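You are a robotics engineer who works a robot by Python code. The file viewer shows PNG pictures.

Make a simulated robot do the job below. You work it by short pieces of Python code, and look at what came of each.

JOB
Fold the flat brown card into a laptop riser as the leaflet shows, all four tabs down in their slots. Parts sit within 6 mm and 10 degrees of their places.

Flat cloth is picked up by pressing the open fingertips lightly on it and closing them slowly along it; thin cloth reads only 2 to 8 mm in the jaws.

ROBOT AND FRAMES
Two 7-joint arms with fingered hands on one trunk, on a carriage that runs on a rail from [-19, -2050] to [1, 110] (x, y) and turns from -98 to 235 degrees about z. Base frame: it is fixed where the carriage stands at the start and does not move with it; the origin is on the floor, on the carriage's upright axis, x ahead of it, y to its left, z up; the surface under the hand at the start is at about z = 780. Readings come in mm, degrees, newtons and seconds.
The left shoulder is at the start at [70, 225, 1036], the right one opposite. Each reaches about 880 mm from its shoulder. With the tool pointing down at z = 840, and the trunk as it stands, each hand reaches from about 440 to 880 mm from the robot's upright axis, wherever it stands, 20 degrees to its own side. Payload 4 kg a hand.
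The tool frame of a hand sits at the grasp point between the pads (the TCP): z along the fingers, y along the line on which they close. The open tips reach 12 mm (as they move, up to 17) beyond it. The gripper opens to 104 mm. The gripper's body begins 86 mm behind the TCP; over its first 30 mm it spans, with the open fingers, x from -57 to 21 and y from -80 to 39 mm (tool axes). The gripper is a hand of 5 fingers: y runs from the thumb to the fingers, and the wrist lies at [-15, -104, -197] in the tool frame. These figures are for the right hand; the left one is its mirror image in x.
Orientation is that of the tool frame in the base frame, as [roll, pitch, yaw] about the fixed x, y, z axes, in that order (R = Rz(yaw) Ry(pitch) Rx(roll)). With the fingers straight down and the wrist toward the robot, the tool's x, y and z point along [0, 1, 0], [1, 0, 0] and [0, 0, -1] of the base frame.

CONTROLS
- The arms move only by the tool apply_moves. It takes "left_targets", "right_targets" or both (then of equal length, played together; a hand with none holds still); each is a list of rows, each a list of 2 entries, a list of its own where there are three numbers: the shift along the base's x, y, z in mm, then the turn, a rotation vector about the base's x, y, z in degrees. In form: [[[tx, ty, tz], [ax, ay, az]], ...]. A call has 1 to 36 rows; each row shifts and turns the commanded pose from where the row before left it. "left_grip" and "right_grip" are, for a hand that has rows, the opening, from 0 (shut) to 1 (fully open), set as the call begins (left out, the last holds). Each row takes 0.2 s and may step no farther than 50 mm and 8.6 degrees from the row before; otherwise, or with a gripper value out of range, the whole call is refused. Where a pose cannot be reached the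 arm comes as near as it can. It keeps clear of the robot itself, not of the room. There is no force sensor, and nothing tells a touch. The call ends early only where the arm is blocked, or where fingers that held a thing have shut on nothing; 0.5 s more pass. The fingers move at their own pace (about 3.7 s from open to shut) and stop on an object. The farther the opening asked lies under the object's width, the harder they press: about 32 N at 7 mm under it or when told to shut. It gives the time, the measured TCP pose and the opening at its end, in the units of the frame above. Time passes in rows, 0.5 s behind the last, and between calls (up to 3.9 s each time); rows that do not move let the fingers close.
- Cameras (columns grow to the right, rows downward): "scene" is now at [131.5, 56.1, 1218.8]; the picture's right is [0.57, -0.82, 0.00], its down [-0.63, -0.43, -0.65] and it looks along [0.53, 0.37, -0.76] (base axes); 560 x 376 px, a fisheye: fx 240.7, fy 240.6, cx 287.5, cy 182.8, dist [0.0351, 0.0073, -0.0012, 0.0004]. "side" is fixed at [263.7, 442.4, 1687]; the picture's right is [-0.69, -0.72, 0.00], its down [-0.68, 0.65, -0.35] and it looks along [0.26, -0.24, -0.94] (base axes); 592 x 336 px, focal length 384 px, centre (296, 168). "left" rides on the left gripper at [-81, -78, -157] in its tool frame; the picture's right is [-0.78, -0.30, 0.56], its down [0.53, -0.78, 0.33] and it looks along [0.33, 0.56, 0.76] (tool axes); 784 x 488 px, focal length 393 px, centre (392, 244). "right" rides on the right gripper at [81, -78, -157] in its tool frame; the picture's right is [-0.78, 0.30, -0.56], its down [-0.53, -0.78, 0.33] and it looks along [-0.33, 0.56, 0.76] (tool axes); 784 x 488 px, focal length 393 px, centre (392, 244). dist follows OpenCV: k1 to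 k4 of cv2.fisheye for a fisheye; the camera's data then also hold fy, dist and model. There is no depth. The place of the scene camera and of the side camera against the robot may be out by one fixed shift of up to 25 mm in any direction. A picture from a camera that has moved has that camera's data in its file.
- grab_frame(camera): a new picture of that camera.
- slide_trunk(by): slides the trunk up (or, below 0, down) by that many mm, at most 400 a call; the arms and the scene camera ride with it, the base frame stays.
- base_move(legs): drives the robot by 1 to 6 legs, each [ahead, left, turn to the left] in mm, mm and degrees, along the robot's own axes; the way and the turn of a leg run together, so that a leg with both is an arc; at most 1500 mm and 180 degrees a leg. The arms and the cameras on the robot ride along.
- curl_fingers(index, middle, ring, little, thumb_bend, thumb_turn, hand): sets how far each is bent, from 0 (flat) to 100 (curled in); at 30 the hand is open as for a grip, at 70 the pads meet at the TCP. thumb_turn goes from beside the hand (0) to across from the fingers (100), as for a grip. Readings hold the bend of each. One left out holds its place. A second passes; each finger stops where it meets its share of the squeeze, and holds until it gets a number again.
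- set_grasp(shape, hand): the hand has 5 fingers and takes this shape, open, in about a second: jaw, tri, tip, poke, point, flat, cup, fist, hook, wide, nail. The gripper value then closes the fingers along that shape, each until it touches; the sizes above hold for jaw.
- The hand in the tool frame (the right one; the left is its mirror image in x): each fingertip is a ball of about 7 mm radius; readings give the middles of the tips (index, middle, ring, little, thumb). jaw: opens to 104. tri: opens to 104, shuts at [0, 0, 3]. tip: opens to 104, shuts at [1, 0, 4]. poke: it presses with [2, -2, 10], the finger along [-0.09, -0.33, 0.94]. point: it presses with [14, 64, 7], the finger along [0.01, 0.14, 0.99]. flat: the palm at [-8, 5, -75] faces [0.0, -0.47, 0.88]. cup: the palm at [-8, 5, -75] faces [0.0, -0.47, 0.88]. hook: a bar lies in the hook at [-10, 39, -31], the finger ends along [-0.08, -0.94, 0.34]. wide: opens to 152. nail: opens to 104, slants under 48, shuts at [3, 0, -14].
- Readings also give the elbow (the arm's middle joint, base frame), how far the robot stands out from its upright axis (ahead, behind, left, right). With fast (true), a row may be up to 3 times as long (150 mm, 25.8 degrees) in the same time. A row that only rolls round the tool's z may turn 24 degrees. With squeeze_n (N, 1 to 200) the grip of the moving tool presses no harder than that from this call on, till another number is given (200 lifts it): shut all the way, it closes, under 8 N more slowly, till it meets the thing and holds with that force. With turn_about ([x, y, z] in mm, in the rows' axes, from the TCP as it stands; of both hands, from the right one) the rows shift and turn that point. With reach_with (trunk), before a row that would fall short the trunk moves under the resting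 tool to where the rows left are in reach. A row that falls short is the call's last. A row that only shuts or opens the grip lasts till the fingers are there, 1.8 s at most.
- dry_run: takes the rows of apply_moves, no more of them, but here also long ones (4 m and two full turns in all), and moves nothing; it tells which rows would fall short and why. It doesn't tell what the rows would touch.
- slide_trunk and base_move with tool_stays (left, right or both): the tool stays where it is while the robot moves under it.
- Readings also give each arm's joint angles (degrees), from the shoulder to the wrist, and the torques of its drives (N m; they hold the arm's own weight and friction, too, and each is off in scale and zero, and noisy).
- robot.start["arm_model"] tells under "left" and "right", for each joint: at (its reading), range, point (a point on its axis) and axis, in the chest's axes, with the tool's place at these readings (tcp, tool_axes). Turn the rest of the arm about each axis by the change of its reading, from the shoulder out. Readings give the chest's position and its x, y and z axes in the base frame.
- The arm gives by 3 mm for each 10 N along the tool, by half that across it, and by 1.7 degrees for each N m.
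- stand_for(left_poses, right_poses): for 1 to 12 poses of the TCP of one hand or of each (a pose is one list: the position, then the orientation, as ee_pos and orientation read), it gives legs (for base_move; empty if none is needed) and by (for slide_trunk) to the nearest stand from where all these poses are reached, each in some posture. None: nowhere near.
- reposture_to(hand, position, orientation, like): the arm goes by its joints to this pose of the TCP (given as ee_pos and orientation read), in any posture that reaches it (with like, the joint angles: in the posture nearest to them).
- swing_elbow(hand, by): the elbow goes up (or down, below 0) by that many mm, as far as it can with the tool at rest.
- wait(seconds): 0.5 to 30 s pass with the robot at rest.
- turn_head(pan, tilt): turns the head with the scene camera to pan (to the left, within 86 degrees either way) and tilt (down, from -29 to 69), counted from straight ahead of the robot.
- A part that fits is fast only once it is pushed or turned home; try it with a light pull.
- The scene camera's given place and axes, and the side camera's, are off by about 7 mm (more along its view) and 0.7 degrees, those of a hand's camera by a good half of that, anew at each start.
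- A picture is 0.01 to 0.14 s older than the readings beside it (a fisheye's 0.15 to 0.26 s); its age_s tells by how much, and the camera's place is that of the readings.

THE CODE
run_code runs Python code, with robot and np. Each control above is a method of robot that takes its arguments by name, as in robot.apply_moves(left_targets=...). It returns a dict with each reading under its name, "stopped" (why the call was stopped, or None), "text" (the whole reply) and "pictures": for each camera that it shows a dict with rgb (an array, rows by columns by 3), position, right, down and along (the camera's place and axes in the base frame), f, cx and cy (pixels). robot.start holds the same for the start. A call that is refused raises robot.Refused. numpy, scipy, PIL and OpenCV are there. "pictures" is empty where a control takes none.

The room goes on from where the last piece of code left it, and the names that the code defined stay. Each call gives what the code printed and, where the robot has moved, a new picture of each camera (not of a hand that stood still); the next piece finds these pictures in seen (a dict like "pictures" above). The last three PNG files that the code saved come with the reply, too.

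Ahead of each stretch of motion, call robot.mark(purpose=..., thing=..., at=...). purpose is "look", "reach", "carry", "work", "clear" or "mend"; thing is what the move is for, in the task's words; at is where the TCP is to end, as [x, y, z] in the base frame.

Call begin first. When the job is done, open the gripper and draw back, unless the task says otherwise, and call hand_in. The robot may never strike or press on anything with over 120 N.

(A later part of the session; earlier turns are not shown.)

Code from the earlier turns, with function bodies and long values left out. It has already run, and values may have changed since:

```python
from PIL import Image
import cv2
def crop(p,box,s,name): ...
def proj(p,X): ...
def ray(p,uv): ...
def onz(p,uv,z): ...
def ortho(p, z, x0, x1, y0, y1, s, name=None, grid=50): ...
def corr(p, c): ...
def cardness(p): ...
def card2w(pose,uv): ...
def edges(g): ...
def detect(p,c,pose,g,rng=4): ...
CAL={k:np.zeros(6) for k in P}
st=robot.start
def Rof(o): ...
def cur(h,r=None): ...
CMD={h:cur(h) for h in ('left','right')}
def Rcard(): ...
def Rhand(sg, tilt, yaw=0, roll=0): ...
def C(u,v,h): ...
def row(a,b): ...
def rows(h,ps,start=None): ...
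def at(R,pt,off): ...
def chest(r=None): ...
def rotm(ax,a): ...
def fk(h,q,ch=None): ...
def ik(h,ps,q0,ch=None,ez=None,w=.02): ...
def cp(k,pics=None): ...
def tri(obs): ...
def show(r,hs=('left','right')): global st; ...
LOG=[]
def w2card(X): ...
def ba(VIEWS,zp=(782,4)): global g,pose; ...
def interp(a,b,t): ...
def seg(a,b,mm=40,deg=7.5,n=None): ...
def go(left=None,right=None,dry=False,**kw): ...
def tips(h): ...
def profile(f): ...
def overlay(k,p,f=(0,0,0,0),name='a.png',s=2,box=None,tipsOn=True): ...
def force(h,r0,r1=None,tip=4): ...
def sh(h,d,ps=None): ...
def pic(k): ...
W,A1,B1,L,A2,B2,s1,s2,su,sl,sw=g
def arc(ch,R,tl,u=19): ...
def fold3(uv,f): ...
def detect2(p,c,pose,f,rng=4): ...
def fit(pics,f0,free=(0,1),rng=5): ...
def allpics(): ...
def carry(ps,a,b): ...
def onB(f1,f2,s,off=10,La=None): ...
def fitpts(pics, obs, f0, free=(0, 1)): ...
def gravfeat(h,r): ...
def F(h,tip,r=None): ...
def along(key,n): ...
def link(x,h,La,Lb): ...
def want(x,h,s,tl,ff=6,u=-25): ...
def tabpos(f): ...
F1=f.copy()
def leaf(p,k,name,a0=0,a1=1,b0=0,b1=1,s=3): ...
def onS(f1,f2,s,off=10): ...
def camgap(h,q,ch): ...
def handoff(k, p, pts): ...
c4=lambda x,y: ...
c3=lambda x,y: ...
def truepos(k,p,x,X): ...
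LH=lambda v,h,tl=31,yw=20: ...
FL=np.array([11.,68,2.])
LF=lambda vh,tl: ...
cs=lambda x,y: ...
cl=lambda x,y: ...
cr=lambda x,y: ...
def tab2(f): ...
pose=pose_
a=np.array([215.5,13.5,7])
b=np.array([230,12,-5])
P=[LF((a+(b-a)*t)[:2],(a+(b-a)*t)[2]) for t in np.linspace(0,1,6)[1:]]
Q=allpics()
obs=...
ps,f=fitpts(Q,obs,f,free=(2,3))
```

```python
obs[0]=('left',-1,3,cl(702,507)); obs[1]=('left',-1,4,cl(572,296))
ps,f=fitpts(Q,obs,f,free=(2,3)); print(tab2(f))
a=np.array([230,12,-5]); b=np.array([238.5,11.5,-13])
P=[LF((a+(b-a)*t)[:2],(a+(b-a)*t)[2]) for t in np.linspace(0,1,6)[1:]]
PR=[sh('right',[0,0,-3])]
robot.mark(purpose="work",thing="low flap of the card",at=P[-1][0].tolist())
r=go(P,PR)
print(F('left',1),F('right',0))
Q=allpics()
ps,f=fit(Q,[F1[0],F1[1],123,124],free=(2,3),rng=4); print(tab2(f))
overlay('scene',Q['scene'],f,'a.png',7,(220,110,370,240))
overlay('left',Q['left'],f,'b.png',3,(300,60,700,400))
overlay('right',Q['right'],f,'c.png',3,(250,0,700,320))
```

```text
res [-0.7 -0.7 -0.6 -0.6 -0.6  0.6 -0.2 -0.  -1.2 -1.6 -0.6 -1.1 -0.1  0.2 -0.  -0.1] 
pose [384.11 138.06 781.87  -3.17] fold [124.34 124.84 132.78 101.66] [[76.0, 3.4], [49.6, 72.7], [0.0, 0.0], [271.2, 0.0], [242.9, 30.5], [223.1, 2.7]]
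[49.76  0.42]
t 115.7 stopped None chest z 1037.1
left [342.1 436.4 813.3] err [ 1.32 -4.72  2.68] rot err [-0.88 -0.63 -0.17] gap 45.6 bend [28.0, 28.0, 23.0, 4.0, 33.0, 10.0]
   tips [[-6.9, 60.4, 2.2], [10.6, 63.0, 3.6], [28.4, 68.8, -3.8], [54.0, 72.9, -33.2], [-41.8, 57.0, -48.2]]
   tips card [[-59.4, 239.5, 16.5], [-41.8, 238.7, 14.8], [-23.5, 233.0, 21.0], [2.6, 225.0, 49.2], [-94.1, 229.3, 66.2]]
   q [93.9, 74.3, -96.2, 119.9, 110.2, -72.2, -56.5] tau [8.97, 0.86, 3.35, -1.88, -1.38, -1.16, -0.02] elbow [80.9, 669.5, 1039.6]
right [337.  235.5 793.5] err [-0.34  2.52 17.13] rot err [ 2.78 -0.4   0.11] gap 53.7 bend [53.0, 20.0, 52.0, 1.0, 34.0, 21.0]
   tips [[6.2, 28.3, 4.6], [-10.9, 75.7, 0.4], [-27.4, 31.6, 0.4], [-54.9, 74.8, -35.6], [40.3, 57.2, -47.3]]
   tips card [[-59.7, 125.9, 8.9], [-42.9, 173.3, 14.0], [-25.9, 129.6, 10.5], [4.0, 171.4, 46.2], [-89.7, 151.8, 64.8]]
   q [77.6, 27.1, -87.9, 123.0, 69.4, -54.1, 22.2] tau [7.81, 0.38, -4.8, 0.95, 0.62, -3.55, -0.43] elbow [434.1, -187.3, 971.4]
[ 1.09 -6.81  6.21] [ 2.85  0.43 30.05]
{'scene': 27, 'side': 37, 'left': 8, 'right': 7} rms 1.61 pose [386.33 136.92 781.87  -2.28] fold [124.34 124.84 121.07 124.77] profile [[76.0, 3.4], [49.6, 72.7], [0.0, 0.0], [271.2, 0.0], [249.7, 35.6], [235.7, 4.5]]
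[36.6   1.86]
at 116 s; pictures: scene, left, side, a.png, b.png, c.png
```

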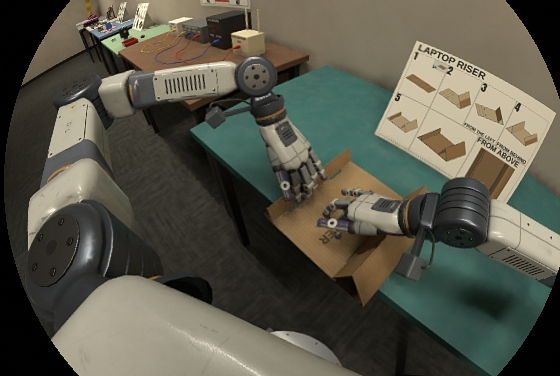

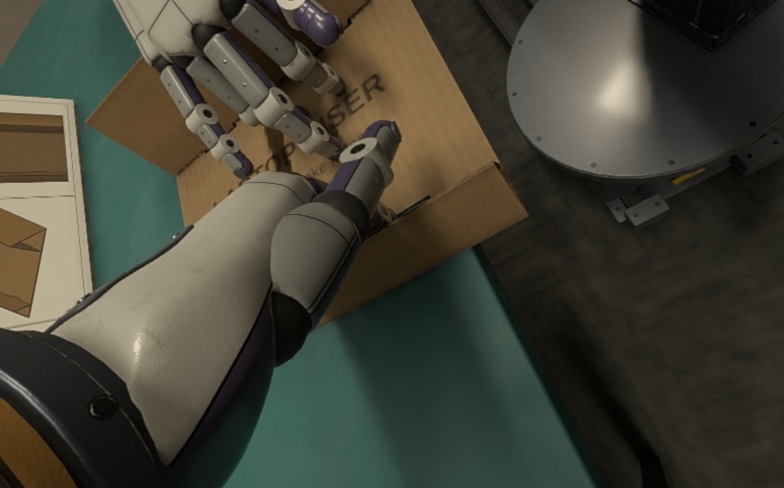

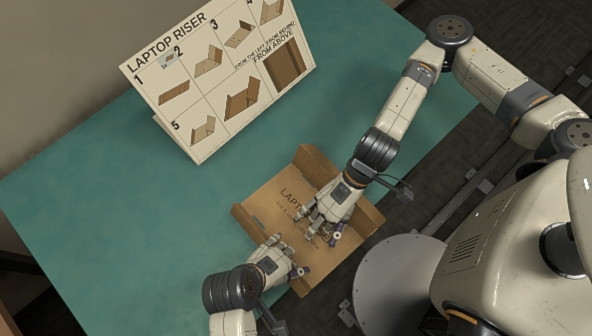

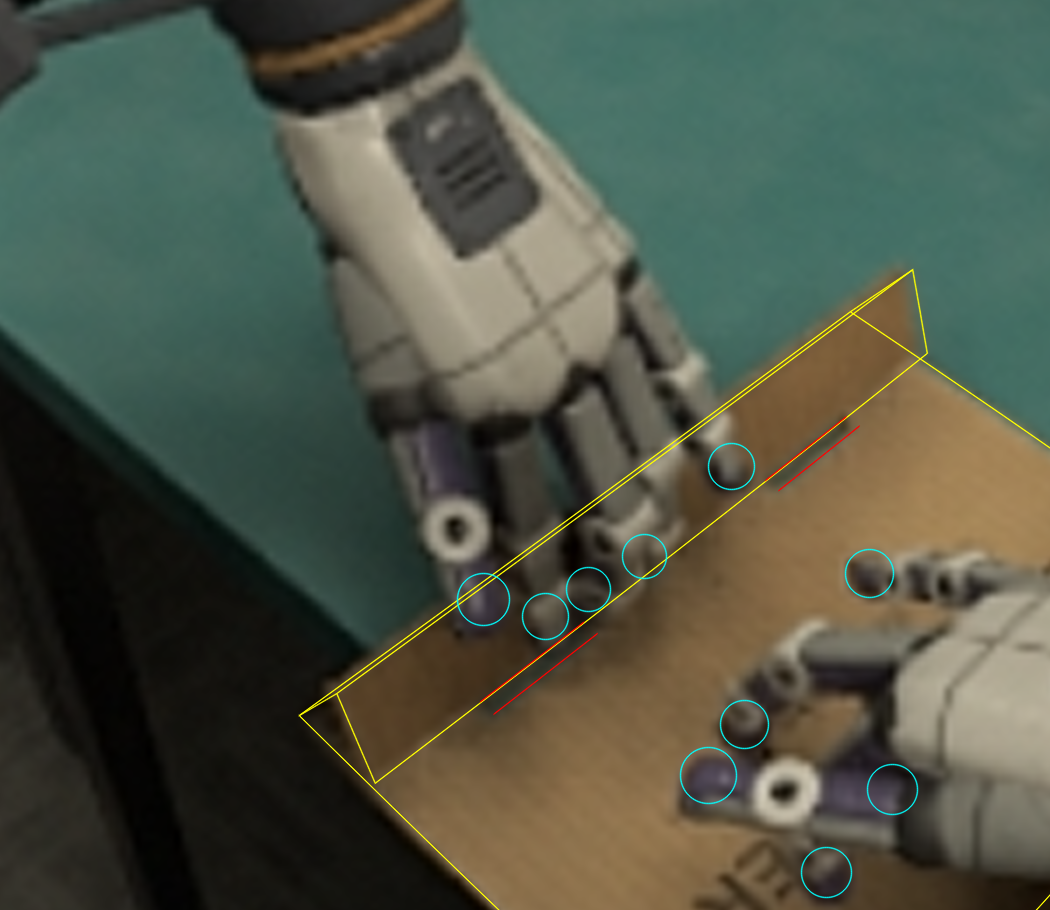

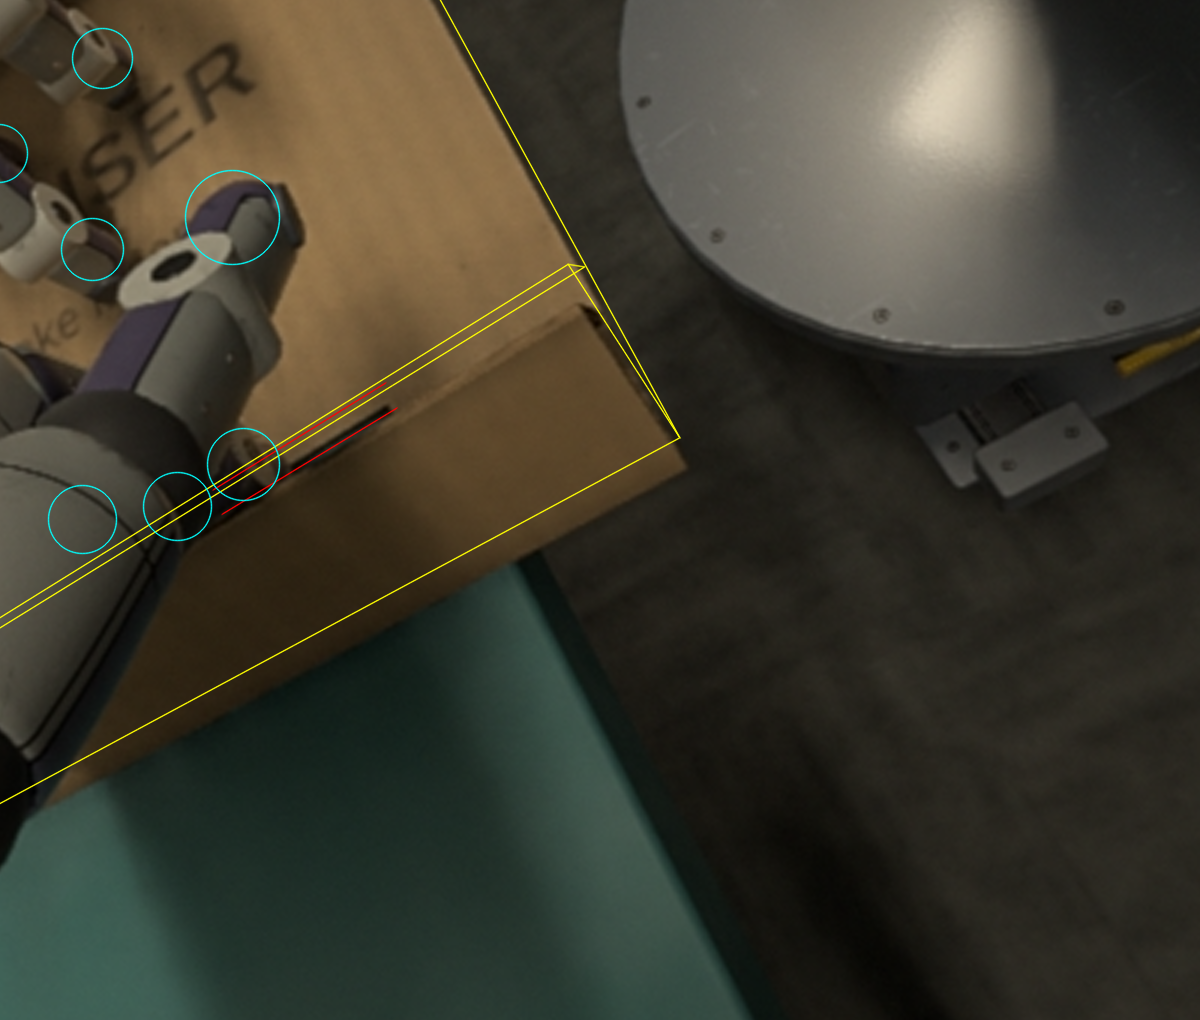

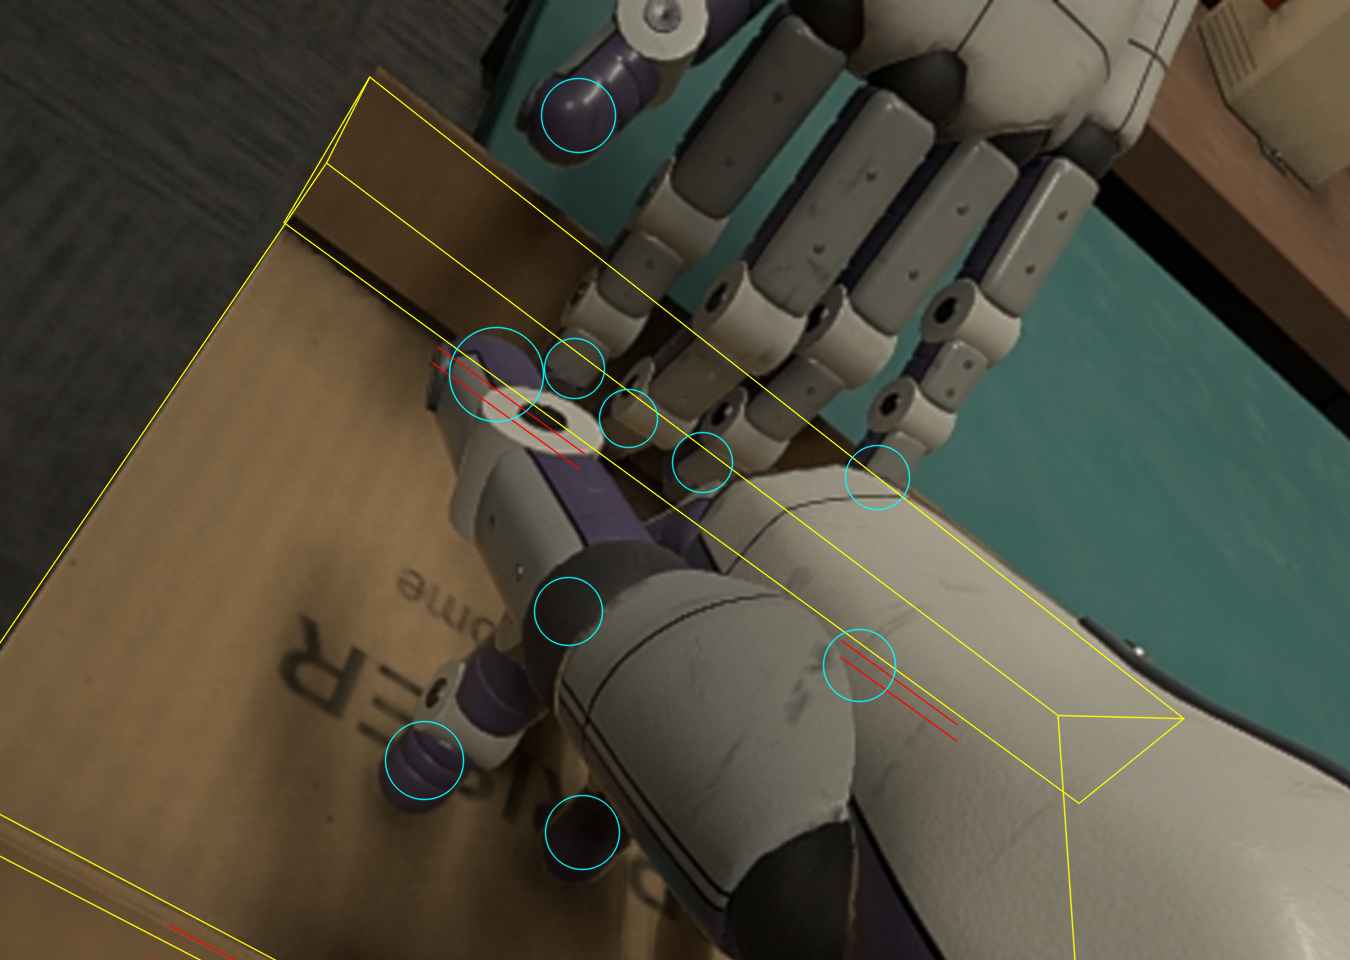

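```python
obs=[('left',-1,3,cl(686,468)),('left',-1,4,cl(581,308)),('right',-1,4,cr(379,67)),('right',-1,5,cr(292,219)),
('scene',-1,3,cs(300,716)),('scene',-1,4,cs(328,690)),('scene',1,4,cs(903,262)),('scene',1,5,cs(917,350))]
ps,f=fitpts(Q,obs,f,free=(2,3)); print(tab2(f))
crop(Q['left'],(360,120,540,280),6,'a.png'); crop(Q['side'],(220,180,330,305),9,'b.png'); crop(Q['scene'],(250,135,370,235),9,'c.png')
```

```text
res [ 0.3 -0.6 -0.5 -2.1 -0.2  0.4  0.  -0.4 -1.7 -2.1  0.1 -1.3  0.1  0.2  0.2 -0.7] 
pose [385.72 140.13 781.87  -2.85] fold [124.34 124.84 121.75 124.38] [[76.0, 3.4], [49.6, 72.7], [0.0, 0.0], [271.2, 0.0], [249.3, 35.4], [235.5, 4.1]]
[36.85  1.52]
at 116 s; pictures: a.png, b.png, c.png
```

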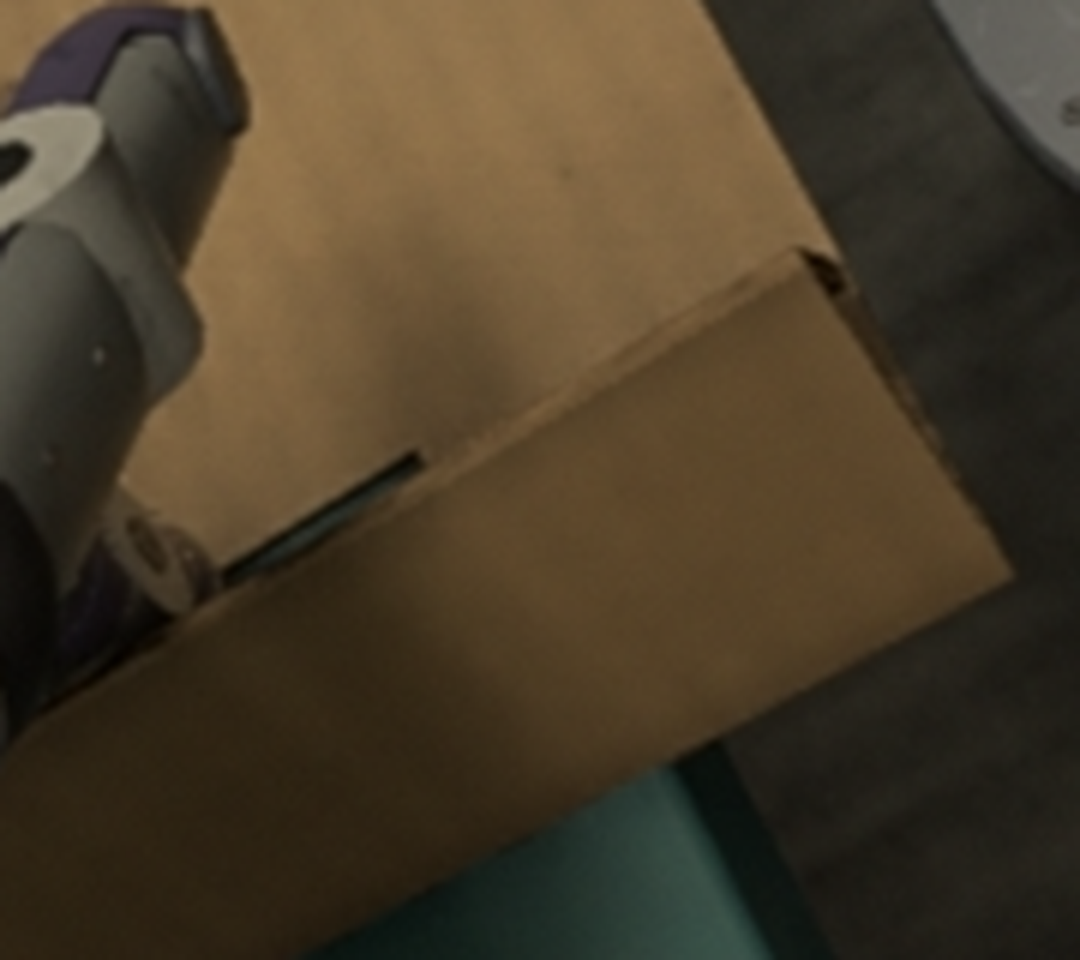

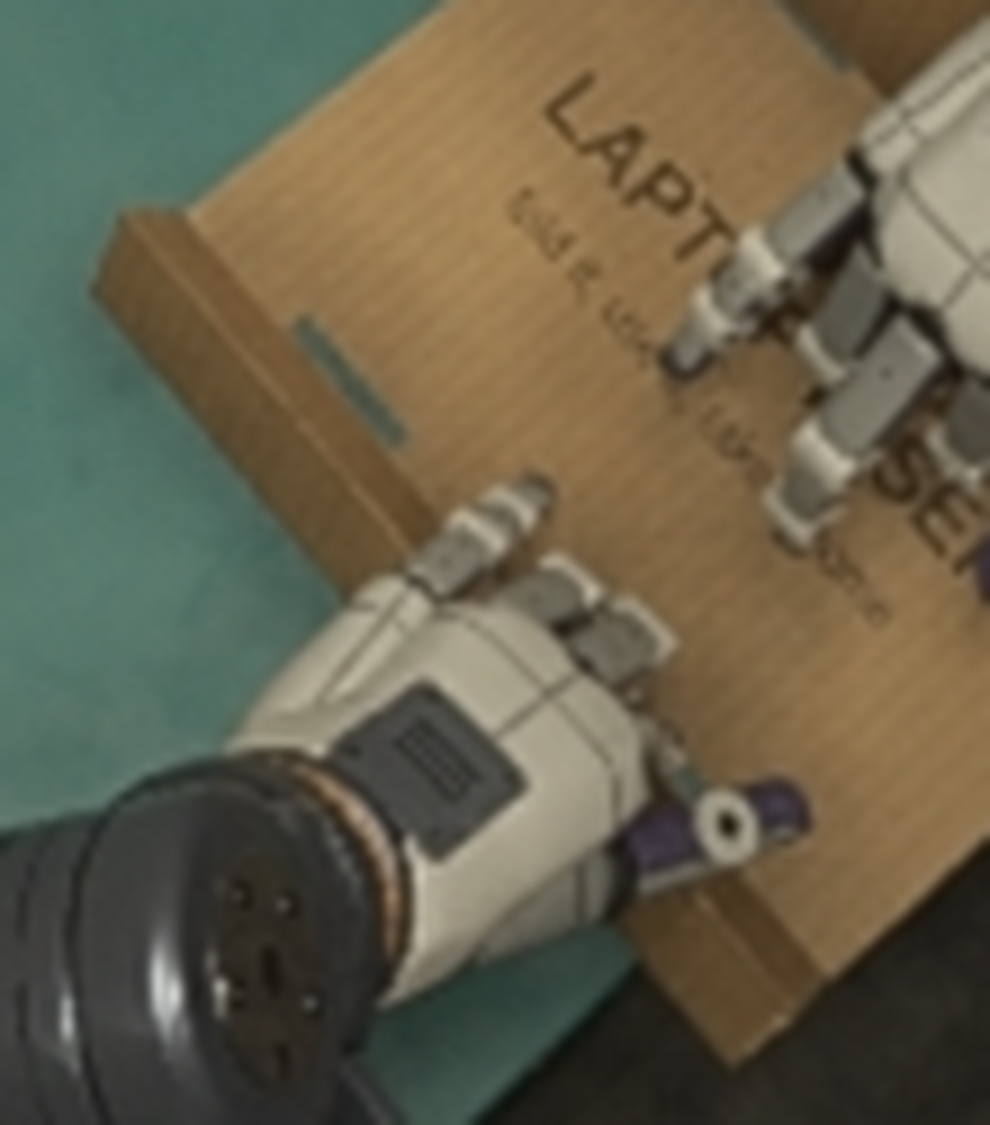

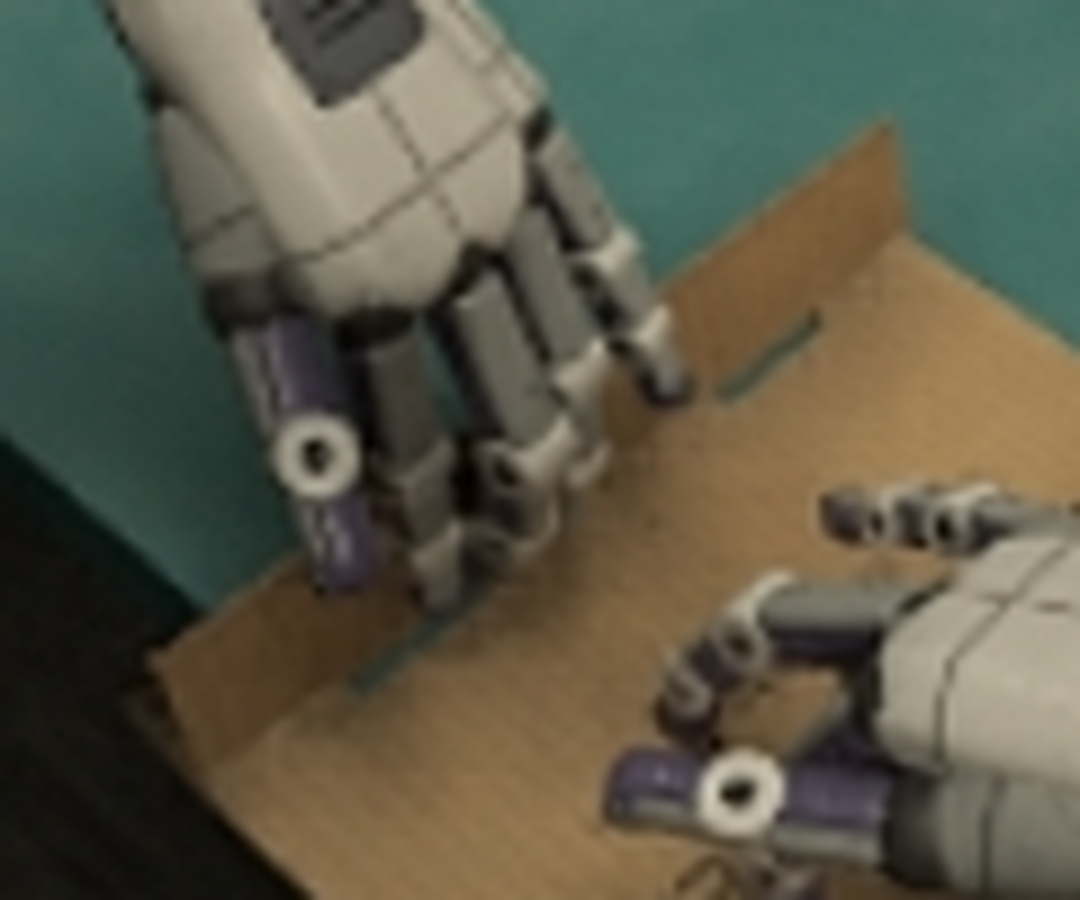

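```python
from scipy.ndimage import map_coordinates
def rect(k,ps,us,vs,h=0,N=6):
    U,V=np.meshgrid(us,vs); X=card2w(ps,np.stack([U.ravel(),V.ravel(),np.full(U.size,h)],1)); out=0
    for i in range(N):
        p=pic(k); uv=proj(corr(p,CAL[k]),X)
        out=out+np.stack([map_coordinates(p['rgb'][...,c].astype(float),[uv[:,1]-.5,uv[:,0]-.5],order=3) for c in range(3)],1).reshape(*U.shape,3)/N
    return out
us=np.arange(-140,140,.25); vs=np.arange(285,215,-.25)
ims=[]
for k in ('side','scene','left'):
    im=rect(k,ps,us,vs); im=np.clip((im-20)*1.6,0,255).astype(np.uint8).copy()
    for v in range(220,285,10): cv2.line(im,(0,int((285-v)*4)),(15,int((285-v)*4)),(255,255,0),1); cv2.putText(im,str(v),(16,int((285-v)*4)+4),0,.35,(255,255,0))
    ims.append(im)
Image.fromarray(np.vstack(ims)).save('a.png')
im=rect('side',ps,us,vs)
for u0,u1 in ((52,78),(95,120),(20,38)):
    m=im[:,(us>u0)&(us<u1)].mean(1); print(u0,u1); print(' '.join(f'{v:.0f}:{r:.0f}' for v,r in zip(vs[::4],m[::4,0])))
```

```text
52 78
285:81 284:80 283:79 282:79 281:78 280:77 279:77 278:77 277:77 276:77 275:78 274:80 273:82 272:84 271:82 270:79 269:79 268:82 267:88 266:91 265:93 264:94 263:95 262:95 261:96 260:97 259:98 258:99 257:101 256:102 255:102 254:102 253:101 252:103 251:110 250:118 249:121 248:118 247:115 246:114 245:114 244:114 243:114 242:114 241:112 240:111 239:109 238:108 237:104 236:96 235:86 234:79 233:77 232:81 231:92 230:108 229:122 228:131 227:135 226:136 225:137 224:138 223:139 222:140 221:141 220:143 219:144 218:146 217:146 216:147
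95 120
285:79 284:78 283:78 282:77 281:76 280:75 279:75 278:74 277:74 276:74 275:75 274:78 273:81 272:82 271:80 270:78 269:79 268:83 267:88 266:91 265:93 264:94 263:95 262:96 261:97 260:98 259:100 258:101 257:102 256:103 255:103 254:103 253:103 252:107 251:115 250:122 249:123 248:119 247:116 246:115 245:116 244:116 243:116 242:115 241:114 240:116 239:123 238:133 237:141 236:144 235:144 234:143 233:143 232:143 231:144 230:144 229:144 228:144 227:144 226:145 225:145 224:146 223:146 222:147 221:148 220:149 219:150 218:150 217:151 216:152
20 38
285:78 284:78 283:77 282:75 281:74 280:74 279:73 278:73 277:72 276:72 275:73 274:75 273:78 272:80 271:81 270:79 269:80 268:85 267:89 266:93 265:95 264:96 263:97 262:98 261:98 260:99 259:99 258:100 257:101 256:102 255:103 254:103 253:102 252:104 251:111 250:119 249:120 248:112 247:103 246:99 245:98 244:99 243:98 242:98 241:97 240:98 239:102 238:110 237:119 236:124 235:126 234:125 233:125 232:127 231:128 230:129 229:131 228:133 227:134 226:135 225:136 224:137 223:138 222:138 221:138 220:139 219:140 218:141 217:142 216:143
at 116 s; pictures: a.png
```

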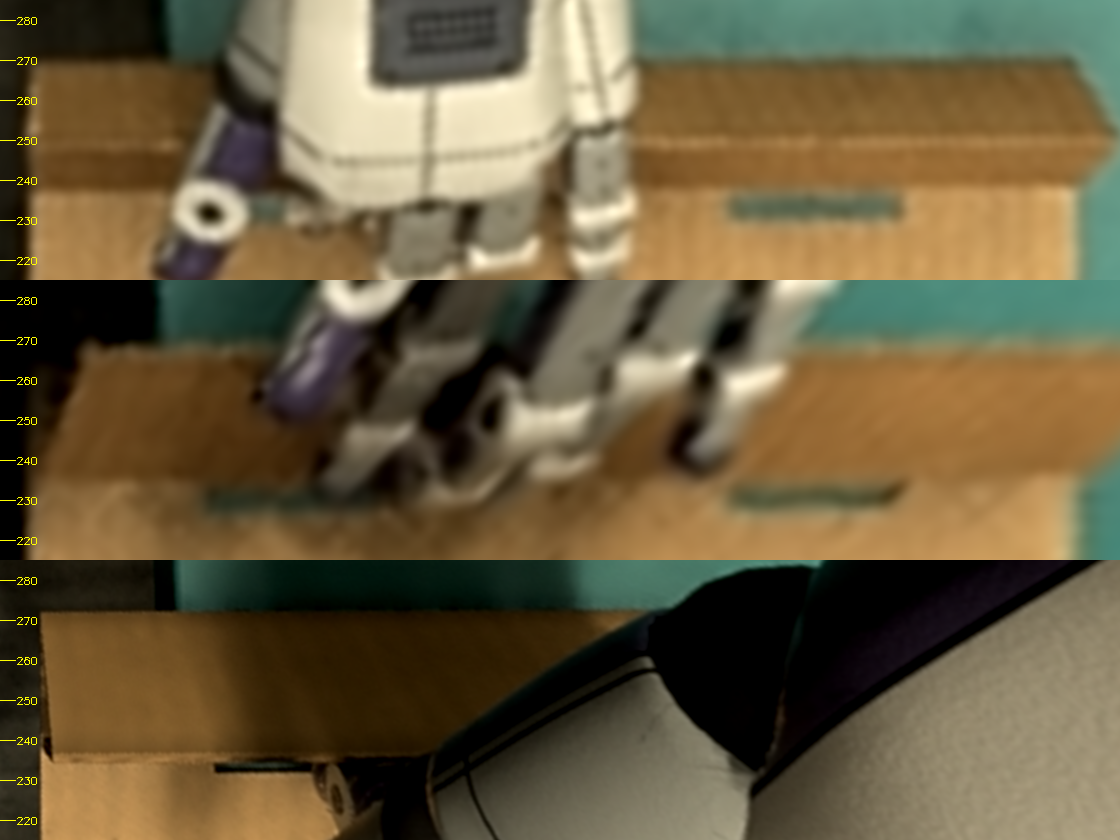

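```python
P=[LF(vh,-13) for vh in ([237.7,10],[236.9,8.5],[236.1,7.2],[235.3,6],[234.5,5])]
robot.mark(purpose="work",thing="low flap's tabs into their slots",at=P[-1][0].tolist())
r=go(P)
print(F('left',1),F('right',0))
Q=allpics()
def strip(ps,name='a.png',cams=('side','scene','left')):
    ims=[]
    for k in cams:
        im=rect(k,ps,us,vs,N=3); im=np.clip((im-20)*1.6,0,255).astype(np.uint8).copy()
        for v in range(220,285,10): cv2.line(im,(0,int((285-v)*4)),(15,int((285-v)*4)),(255,255,0),1); cv2.putText(im,str(v),(16,int((285-v)*4)+4),0,.35,(255,255,0))
        ims.append(im)
    Image.fromarray(np.vstack(ims)).save(name)
strip(ps)
crop(Q['right'],(300,0,520,180),5,'b.png'); crop(Q['scene'],(250,135,370,235),9,'c.png')
```

```text
t 117.2 stopped None chest z 1037.1
left [341.8 435.  808.6] err [ 1.21 -2.12  4.48] rot err [-1.27 -0.74 -0.38] gap 44.0 bend [22.0, 26.0, 23.0, 4.0, 33.0, 10.0]
   tips [[-6.6, 68.9, -1.9], [11.3, 65.9, 4.8], [28.7, 68.5, -2.8], [54.0, 72.9, -33.2], [-41.8, 57.0, -48.2]]
   tips card [[-58.8, 228.9, 14.5], [-41.2, 234.6, 8.8], [-23.6, 231.9, 15.9], [2.1, 223.5, 45.1], [-94.6, 228.2, 61.9]]
   q [93.1, 74.1, -96.4, 120.1, 109.7, -71.4, -56.5] tau [7.92, 0.44, 2.77, -1.23, -0.84, -0.2, 0.04] elbow [80.6, 671.4, 1039.1]
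[-1.22 -1.46  9.2 ] [ 3.1   1.01 29.31]
at 117 s; pictures: scene, left, side, a.png, b.png, c.png
```

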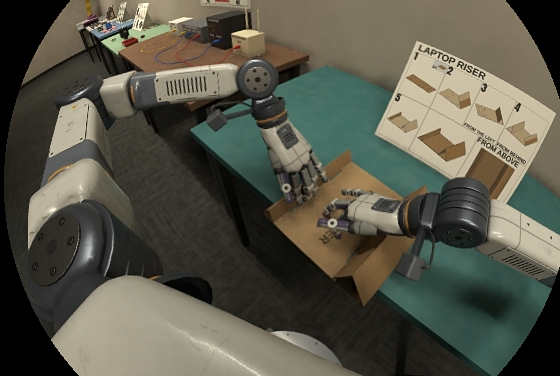

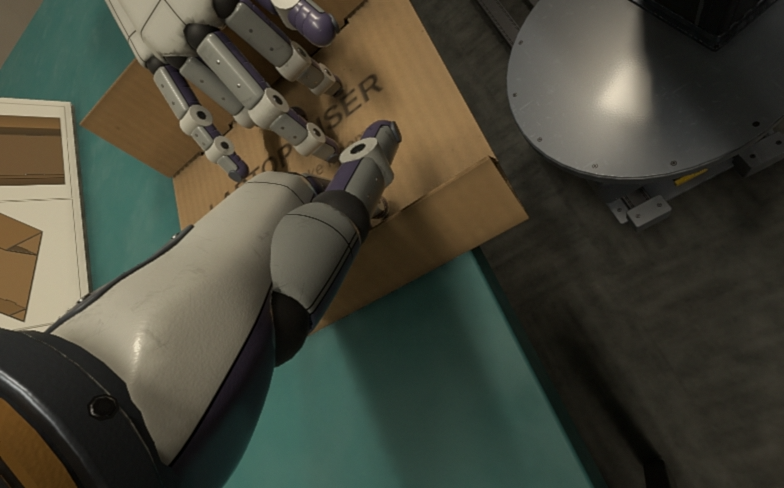

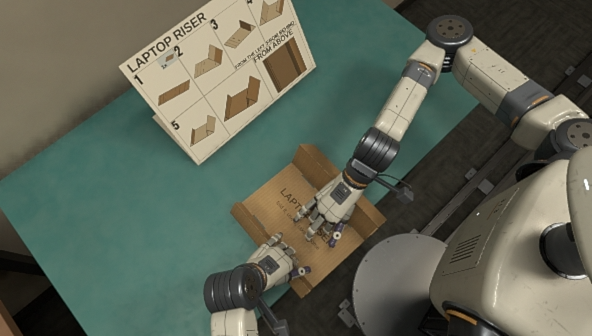

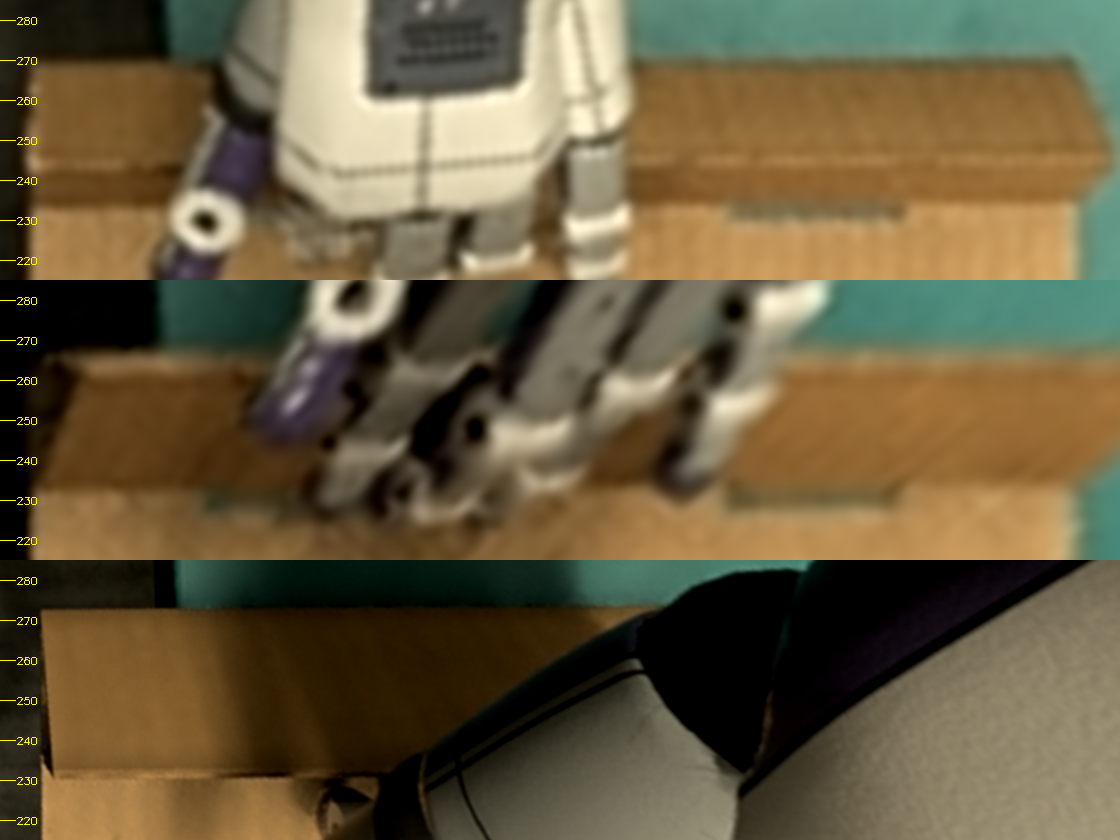

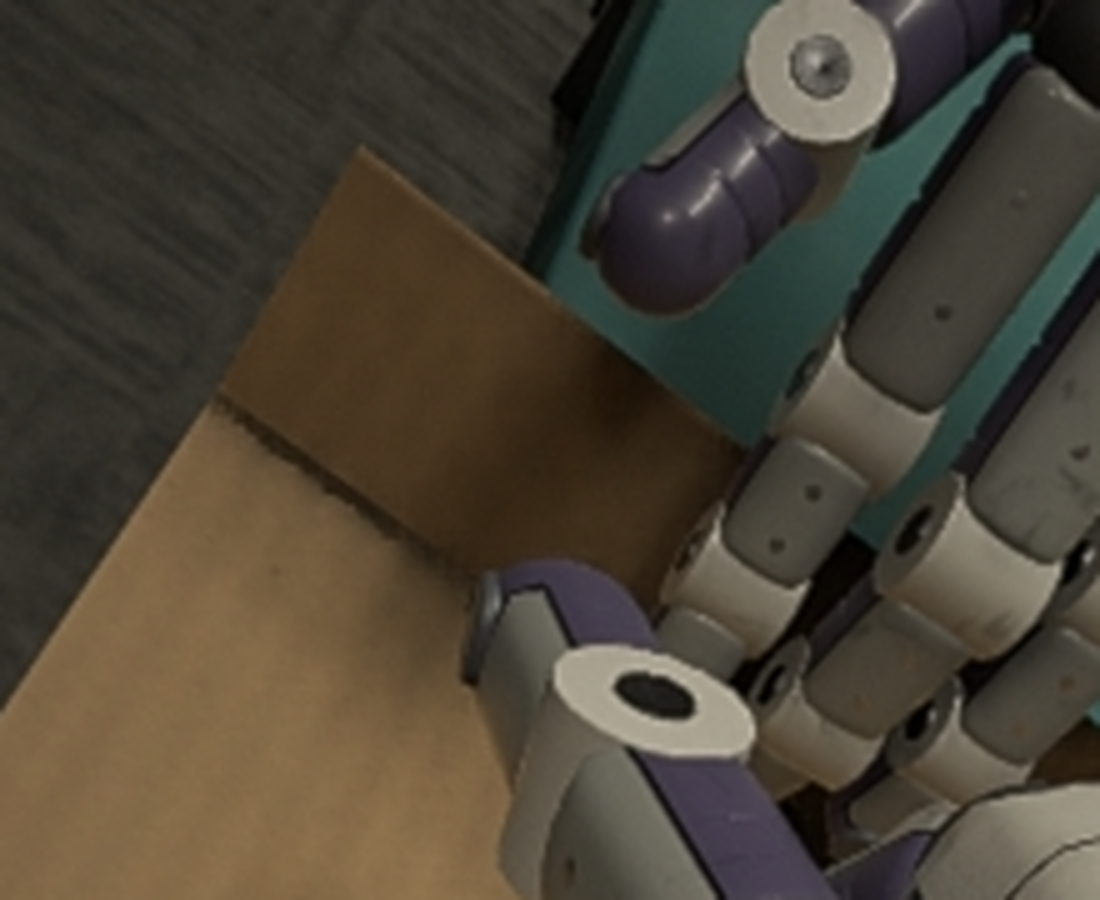

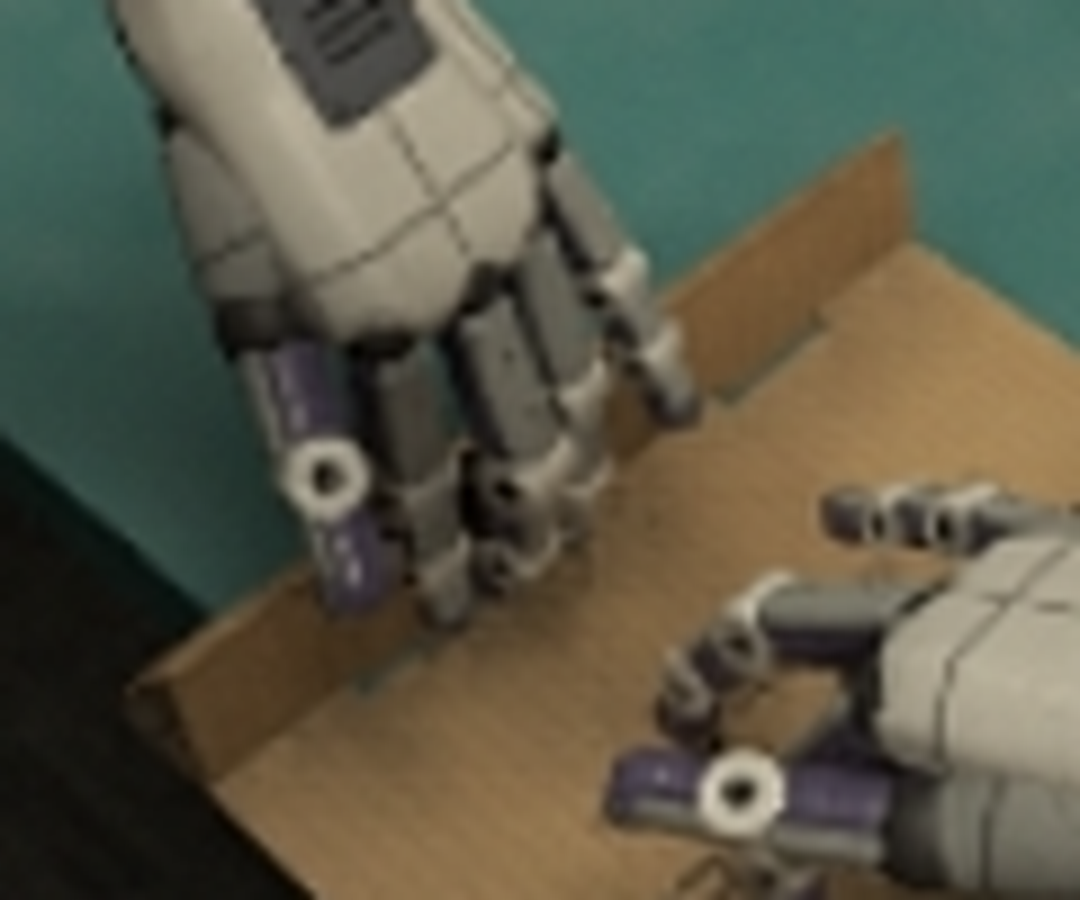

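```python
seenb=set()
for l in LOG:
    for h in ('left','right'):
        k=(h,tuple(np.round(np.array(l[h+'_bend'])/4).astype(int)))
        if k not in seenb and l[h+'_bend'][1]<22:
            seenb.add(k); print(l['clock'],h,l[h+'_bend'],l[h+'_fingertips'])
ps,f=fit(Q,[F1[0],F1[1],126,126],free=(2,3),rng=4); print(tab2(f))
```

```text
7.8 left [4.0, 4.0, 6.0, 6.0, 34.0, 19.0] [[-10.6, 90.9, -18.3], [10.9, 100.8, -13.9], [31.9, 90.8, -16.4], [53.4, 71.2, -31.1], [-46.5, 51.9, -45.3]]
8.8 left [28.0, 0.0, 30.0, 5.0, 33.0, 5.0] [[-7.1, 63.0, 0.0], [11.1, 106.0, -20.2], [28.1, 59.9, -0.5], [54.5, 71.6, -30.8], [-40.9, 55.6, -45.9]]
11.7 left [29.0, 0.0, 30.0, 4.0, 33.0, 6.0] [[-5.6, 61.5, 1.4], [11.1, 106.0, -20.2], [28.1, 59.9, -0.5], [53.7, 72.9, -31.8], [-40.9, 55.6, -45.9]]
25.1 left [28.0, 0.0, 29.0, 3.0, 33.0, 6.0] [[-12.0, 62.0, 1.3], [11.1, 106.0, -20.2], [24.5, 59.9, 0.9], [54.2, 72.5, -33.2], [-40.9, 55.6, -45.9]]
27.0 left [24.0, 0.0, 27.0, 3.0, 33.0, 6.0] [[-3.3, 67.9, -0.7], [11.1, 106.0, -20.2], [30.5, 63.5, -2.7], [54.2, 72.5, -33.2], [-40.9, 55.6, -45.9]]
28.3 left [29.0, 0.0, 30.0, 45.0, 33.0, 13.0] [[4.0, 61.8, -1.3], [11.1, 106.0, -20.2], [28.6, 60.4, -2.0], [47.9, 40.9, -11.8], [-40.9, 55.6, -45.9]]
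30.8 left [30.0, 0.0, 30.0, 46.0, 33.0, 15.0] [[5.1, 61.4, -1.0], [11.1, 106.0, -20.2], [28.2, 60.1, -0.4], [47.2, 39.2, -12.3], [-40.9, 55.6, -45.9]]
33.6 left [30.0, 0.0, 29.0, 44.0, 33.0, 15.0] [[5.1, 61.4, -1.0], [11.1, 106.0, -20.2], [27.0, 60.8, -0.5], [47.7, 43.5, -13.2], [-40.9, 55.6, -45.9]]
37.8 left [30.0, 5.0, 29.0, 46.0, 33.0, 16.0] [[5.2, 62.3, -0.8], [11.0, 100.2, -12.9], [26.5, 60.8, 0.5], [46.8, 38.6, -11.2], [-40.9, 55.6, -45.9]]
40.6 left [31.0, 0.0, 29.0, 46.0, 33.0, 16.0] [[5.2, 59.7, -1.0], [11.7, 106.0, -19.1], [27.8, 61.0, -0.6], [48.4, 39.9, -12.8], [-40.9, 55.6, -45.9]]
41.5 left [32.0, 0.0, 30.0, 43.0, 33.0, 16.0] [[5.1, 59.0, 0.1], [11.7, 106.0, -19.1], [27.6, 58.6, 0.1], [50.3, 41.5, -12.9], [-40.9, 55.6, -45.9]]
49.3 left [29.0, 6.0, 28.0, 45.0, 33.0, 16.0] [[5.6, 61.9, -2.2], [10.8, 98.2, -11.3], [28.0, 62.3, -1.7], [48.4, 41.0, -11.7], [-40.9, 55.6, -45.9]]
50.7 left [31.0, 18.0, 30.0, 45.0, 33.0, 16.0] [[5.1, 60.1, -1.3], [11.0, 78.6, 0.1], [27.7, 59.4, -0.7], [48.4, 40.1, -11.9], [-40.9, 55.6, -45.9]]
52.0 left [30.0, 18.0, 29.0, 46.0, 33.0, 16.0] [[4.8, 61.1, -1.0], [10.8, 80.7, 0.0], [27.7, 61.6, -1.5], [48.4, 40.1, -11.9], [-40.9, 55.6, -45.9]]
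52.0 right [27.0, 21.0, 23.0, 42.0, 19.0, 99.0] [[6.9, 64.0, -0.2], [-10.4, 75.4, 1.6], [-27.6, 69.9, -3.2], [-42.5, 45.6, -13.8], [-3.3, -65.7, -0.1]]
56.1 right [17.0, 18.0, 23.0, 41.0, 17.0, 99.0] [[8.2, 74.8, -5.0], [-10.8, 78.8, -0.2], [-29.6, 70.0, -2.7], [-42.5, 45.6, -13.8], [-3.3, -65.7, -0.1]]
57.5 right [19.0, 19.0, 21.0, 18.0, 16.0, 100.0] [[7.8, 74.1, -4.9], [-9.8, 78.5, -0.8], [-29.5, 71.8, -3.0], [-48.4, 65.6, -25.3], [-3.3, -65.7, -0.1]]
59.2 right [20.0, 19.0, 21.0, 9.0, 17.0, 100.0] [[7.4, 72.7, -4.8], [-11.0, 76.6, -0.9], [-29.2, 72.1, -3.4], [-51.2, 71.2, -30.5], [-3.3, -65.7, -0.1]]
68.4 right [2.0, 0.0, 0.0, 1.0, 32.0, 1.0] [[10.7, 92.7, -20.4], [-10.6, 106.1, -19.5], [-32.8, 96.8, -24.2], [-54.9, 74.8, -35.6], [42.2, 56.1, -47.0]]
71.2 right [1.0, 0.0, 0.0, 1.0, 70.0, 0.0] [[10.6, 92.8, -20.9], [-10.6, 106.1, -19.5], [-32.8, 96.8, -24.2], [-54.9, 74.8, -35.6], [40.2, 56.6, -46.8]]
79.0 right [49.0, 0.0, 52.0, 1.0, 34.0, 18.0] [[5.7, 34.0, 3.4], [-11.3, 105.6, -19.7], [-27.3, 30.8, 0.5], [-54.9, 74.8, -35.6], [40.3, 57.2, -47.3]]
82.2 right [53.0, 0.0, 49.0, 1.0, 34.0, 18.0] [[6.1, 28.9, 3.8], [-11.3, 105.6, -19.7], [-29.2, 35.8, -0.3], [-54.9, 74.8, -35.6], [40.3, 57.2, -47.3]]
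83.7 right [51.0, 5.0, 47.0, 1.0, 34.0, 18.0] [[5.8, 32.2, 3.1], [-11.3, 100.4, -13.4], [-26.9, 37.2, 0.0], [-54.9, 74.8, -35.6], [40.3, 57.2, -47.3]]
86.2 right [50.0, 4.0, 52.0, 1.0, 34.0, 18.0] [[6.8, 32.5, 4.8], [-10.4, 101.0, -15.9], [-27.4, 30.8, 0.0], [-54.9, 74.8, -35.6], [40.3, 57.2, -47.3]]
91.1 right [49.0, 10.0, 51.0, 1.0, 34.0, 19.0] [[4.9, 35.7, 2.9], [-10.4, 92.0, -6.3], [-27.8, 31.8, -0.7], [-54.9, 74.8, -35.6], [40.3, 57.2, -47.3]]
93.5 right [52.0, 4.0, 45.0, 1.0, 34.0, 18.0] [[5.7, 31.1, 2.6], [-11.6, 100.6, -14.8], [-28.8, 40.0, -1.8], [-54.9, 74.8, -35.6], [40.3, 57.2, -47.3]]
95.8 right [51.0, 5.0, 52.0, 1.0, 34.0, 18.0] [[7.4, 29.4, 4.9], [-11.1, 100.1, -13.8], [-27.8, 31.4, 0.1], [-54.9, 74.8, -35.6], [40.3, 57.2, -47.3]]
111.3 right [53.0, 20.0, 52.0, 1.0, 34.0, 21.0] [[6.5, 28.2, 4.9], [-10.9, 75.7, 0.4], [-27.4, 31.6, 0.4], [-54.9, 74.8, -35.6], [40.3, 57.2, -47.3]]
{'scene': 30, 'side': 37, 'left': 9, 'right': 7} rms 2.02 pose [386.48 137.35 781.87  -2.26] fold [124.34 124.84 128.76 118.44] profile [[76.0, 3.4], [49.6, 72.7], [0.0, 0.0], [271.2, 0.0], [245.2, 32.4], [231.9, 0.9]]
[40.37 -1.69]
at 117 s; pictures: none, as the robot has not moved
```

```python
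pose[:]=[386.0,138.5,781.87,-2.6]
FF=np.array([11,88,-29.6])
RP=lambda u,v,h,tl=18: at(Rhand(-1,tl,3),C(u,v,h),FF)
c0=CMD['left']
p1=sh('left',[0,-4,14]); p2=at(Rhand(-1,-5,5),C(-36,228,48),FL); p3=RP(-15,246,58)
P=[p1]+seg(p1,p2,mm=25)+seg(p2,p3,mm=30,deg=6)
q=np.array(st['left_joint angles']); ch=chest(st)
for p in P+[RP(-15,246,36),RP(40,246,36),RP(90,246,36)]:
    q,e,el=ik('left',p,q,ch); print(w2card(p[0]+p[1].apply(FL)).round(0),w2card(p[0]+p[1].apply([11,106,-20])).round(0),q.round(0),round(e,1),el.round(0),camgap('left',q,ch))
go(P,dry=True)
```

```text
[-42. 228.  19.] [-39. 186.  32.] [ 94.  73. -96. 120. 110. -73. -54.] 0.0 [  85.  667. 1045.] 84
[-39. 228.  33.] [-36. 187.  49.] [ 94.  74. -95. 118. 114. -73. -58.] 0.0 [  78.  668. 1045.] 82
[-36. 228.  48.] [-33. 188.  67.] [ 94.  75. -94. 116. 119. -73. -61.] 0.0 [  72.  668. 1044.] 80
[-31. 234.  41.] [-28. 196.  64.] [ 91.  76. -94. 112. 124. -71. -69.] 0.0 [  68.  669. 1038.] 78
[-26. 240.  35.] [-23. 205.  61.] [ 88.  76. -95. 107. 130. -70. -78.] 0.0 [  67.  669. 1032.] 76
[-21. 247.  28.] [-19. 215.  58.] [ 84.  76. -95. 102. 137. -70. -86.] 0.0 [  70.  669. 1026.] 74
[-15. 255.  22.] [-14. 226.  54.] [ 80.  74. -95.  96. 143. -72. -94.] 0.0 [  77.  667. 1018.] 73
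[-15. 255.  -0.] [-14. 226.  32.] [ 78.  73. -96.  95. 143. -70. -97.] 0.0 [  82.  666. 1012.] 76
[ 40. 255.  -0.] [ 41. 226.  32.] [ 79.  64. -95.  84. 144. -73. -97.] 0.0 [ 133.  653. 1004.] 73
[ 90. 255.  -0.] [ 91. 226.  32.] [ 79.  56. -94.  73. 145. -76. -98.] 0.0 [179. 633. 998.] 68
7 rows; DRY: every row is in reach
left fingertips at the last pose, as now bent (base frame): [[365.0, 395.0, 807.0], [383.0, 396.0, 801.0], [401.0, 396.0, 808.0], [426.0, 402.0, 838.0], [331.0, 421.0, 847.0]]
at 117 s; pictures: scene, side
```

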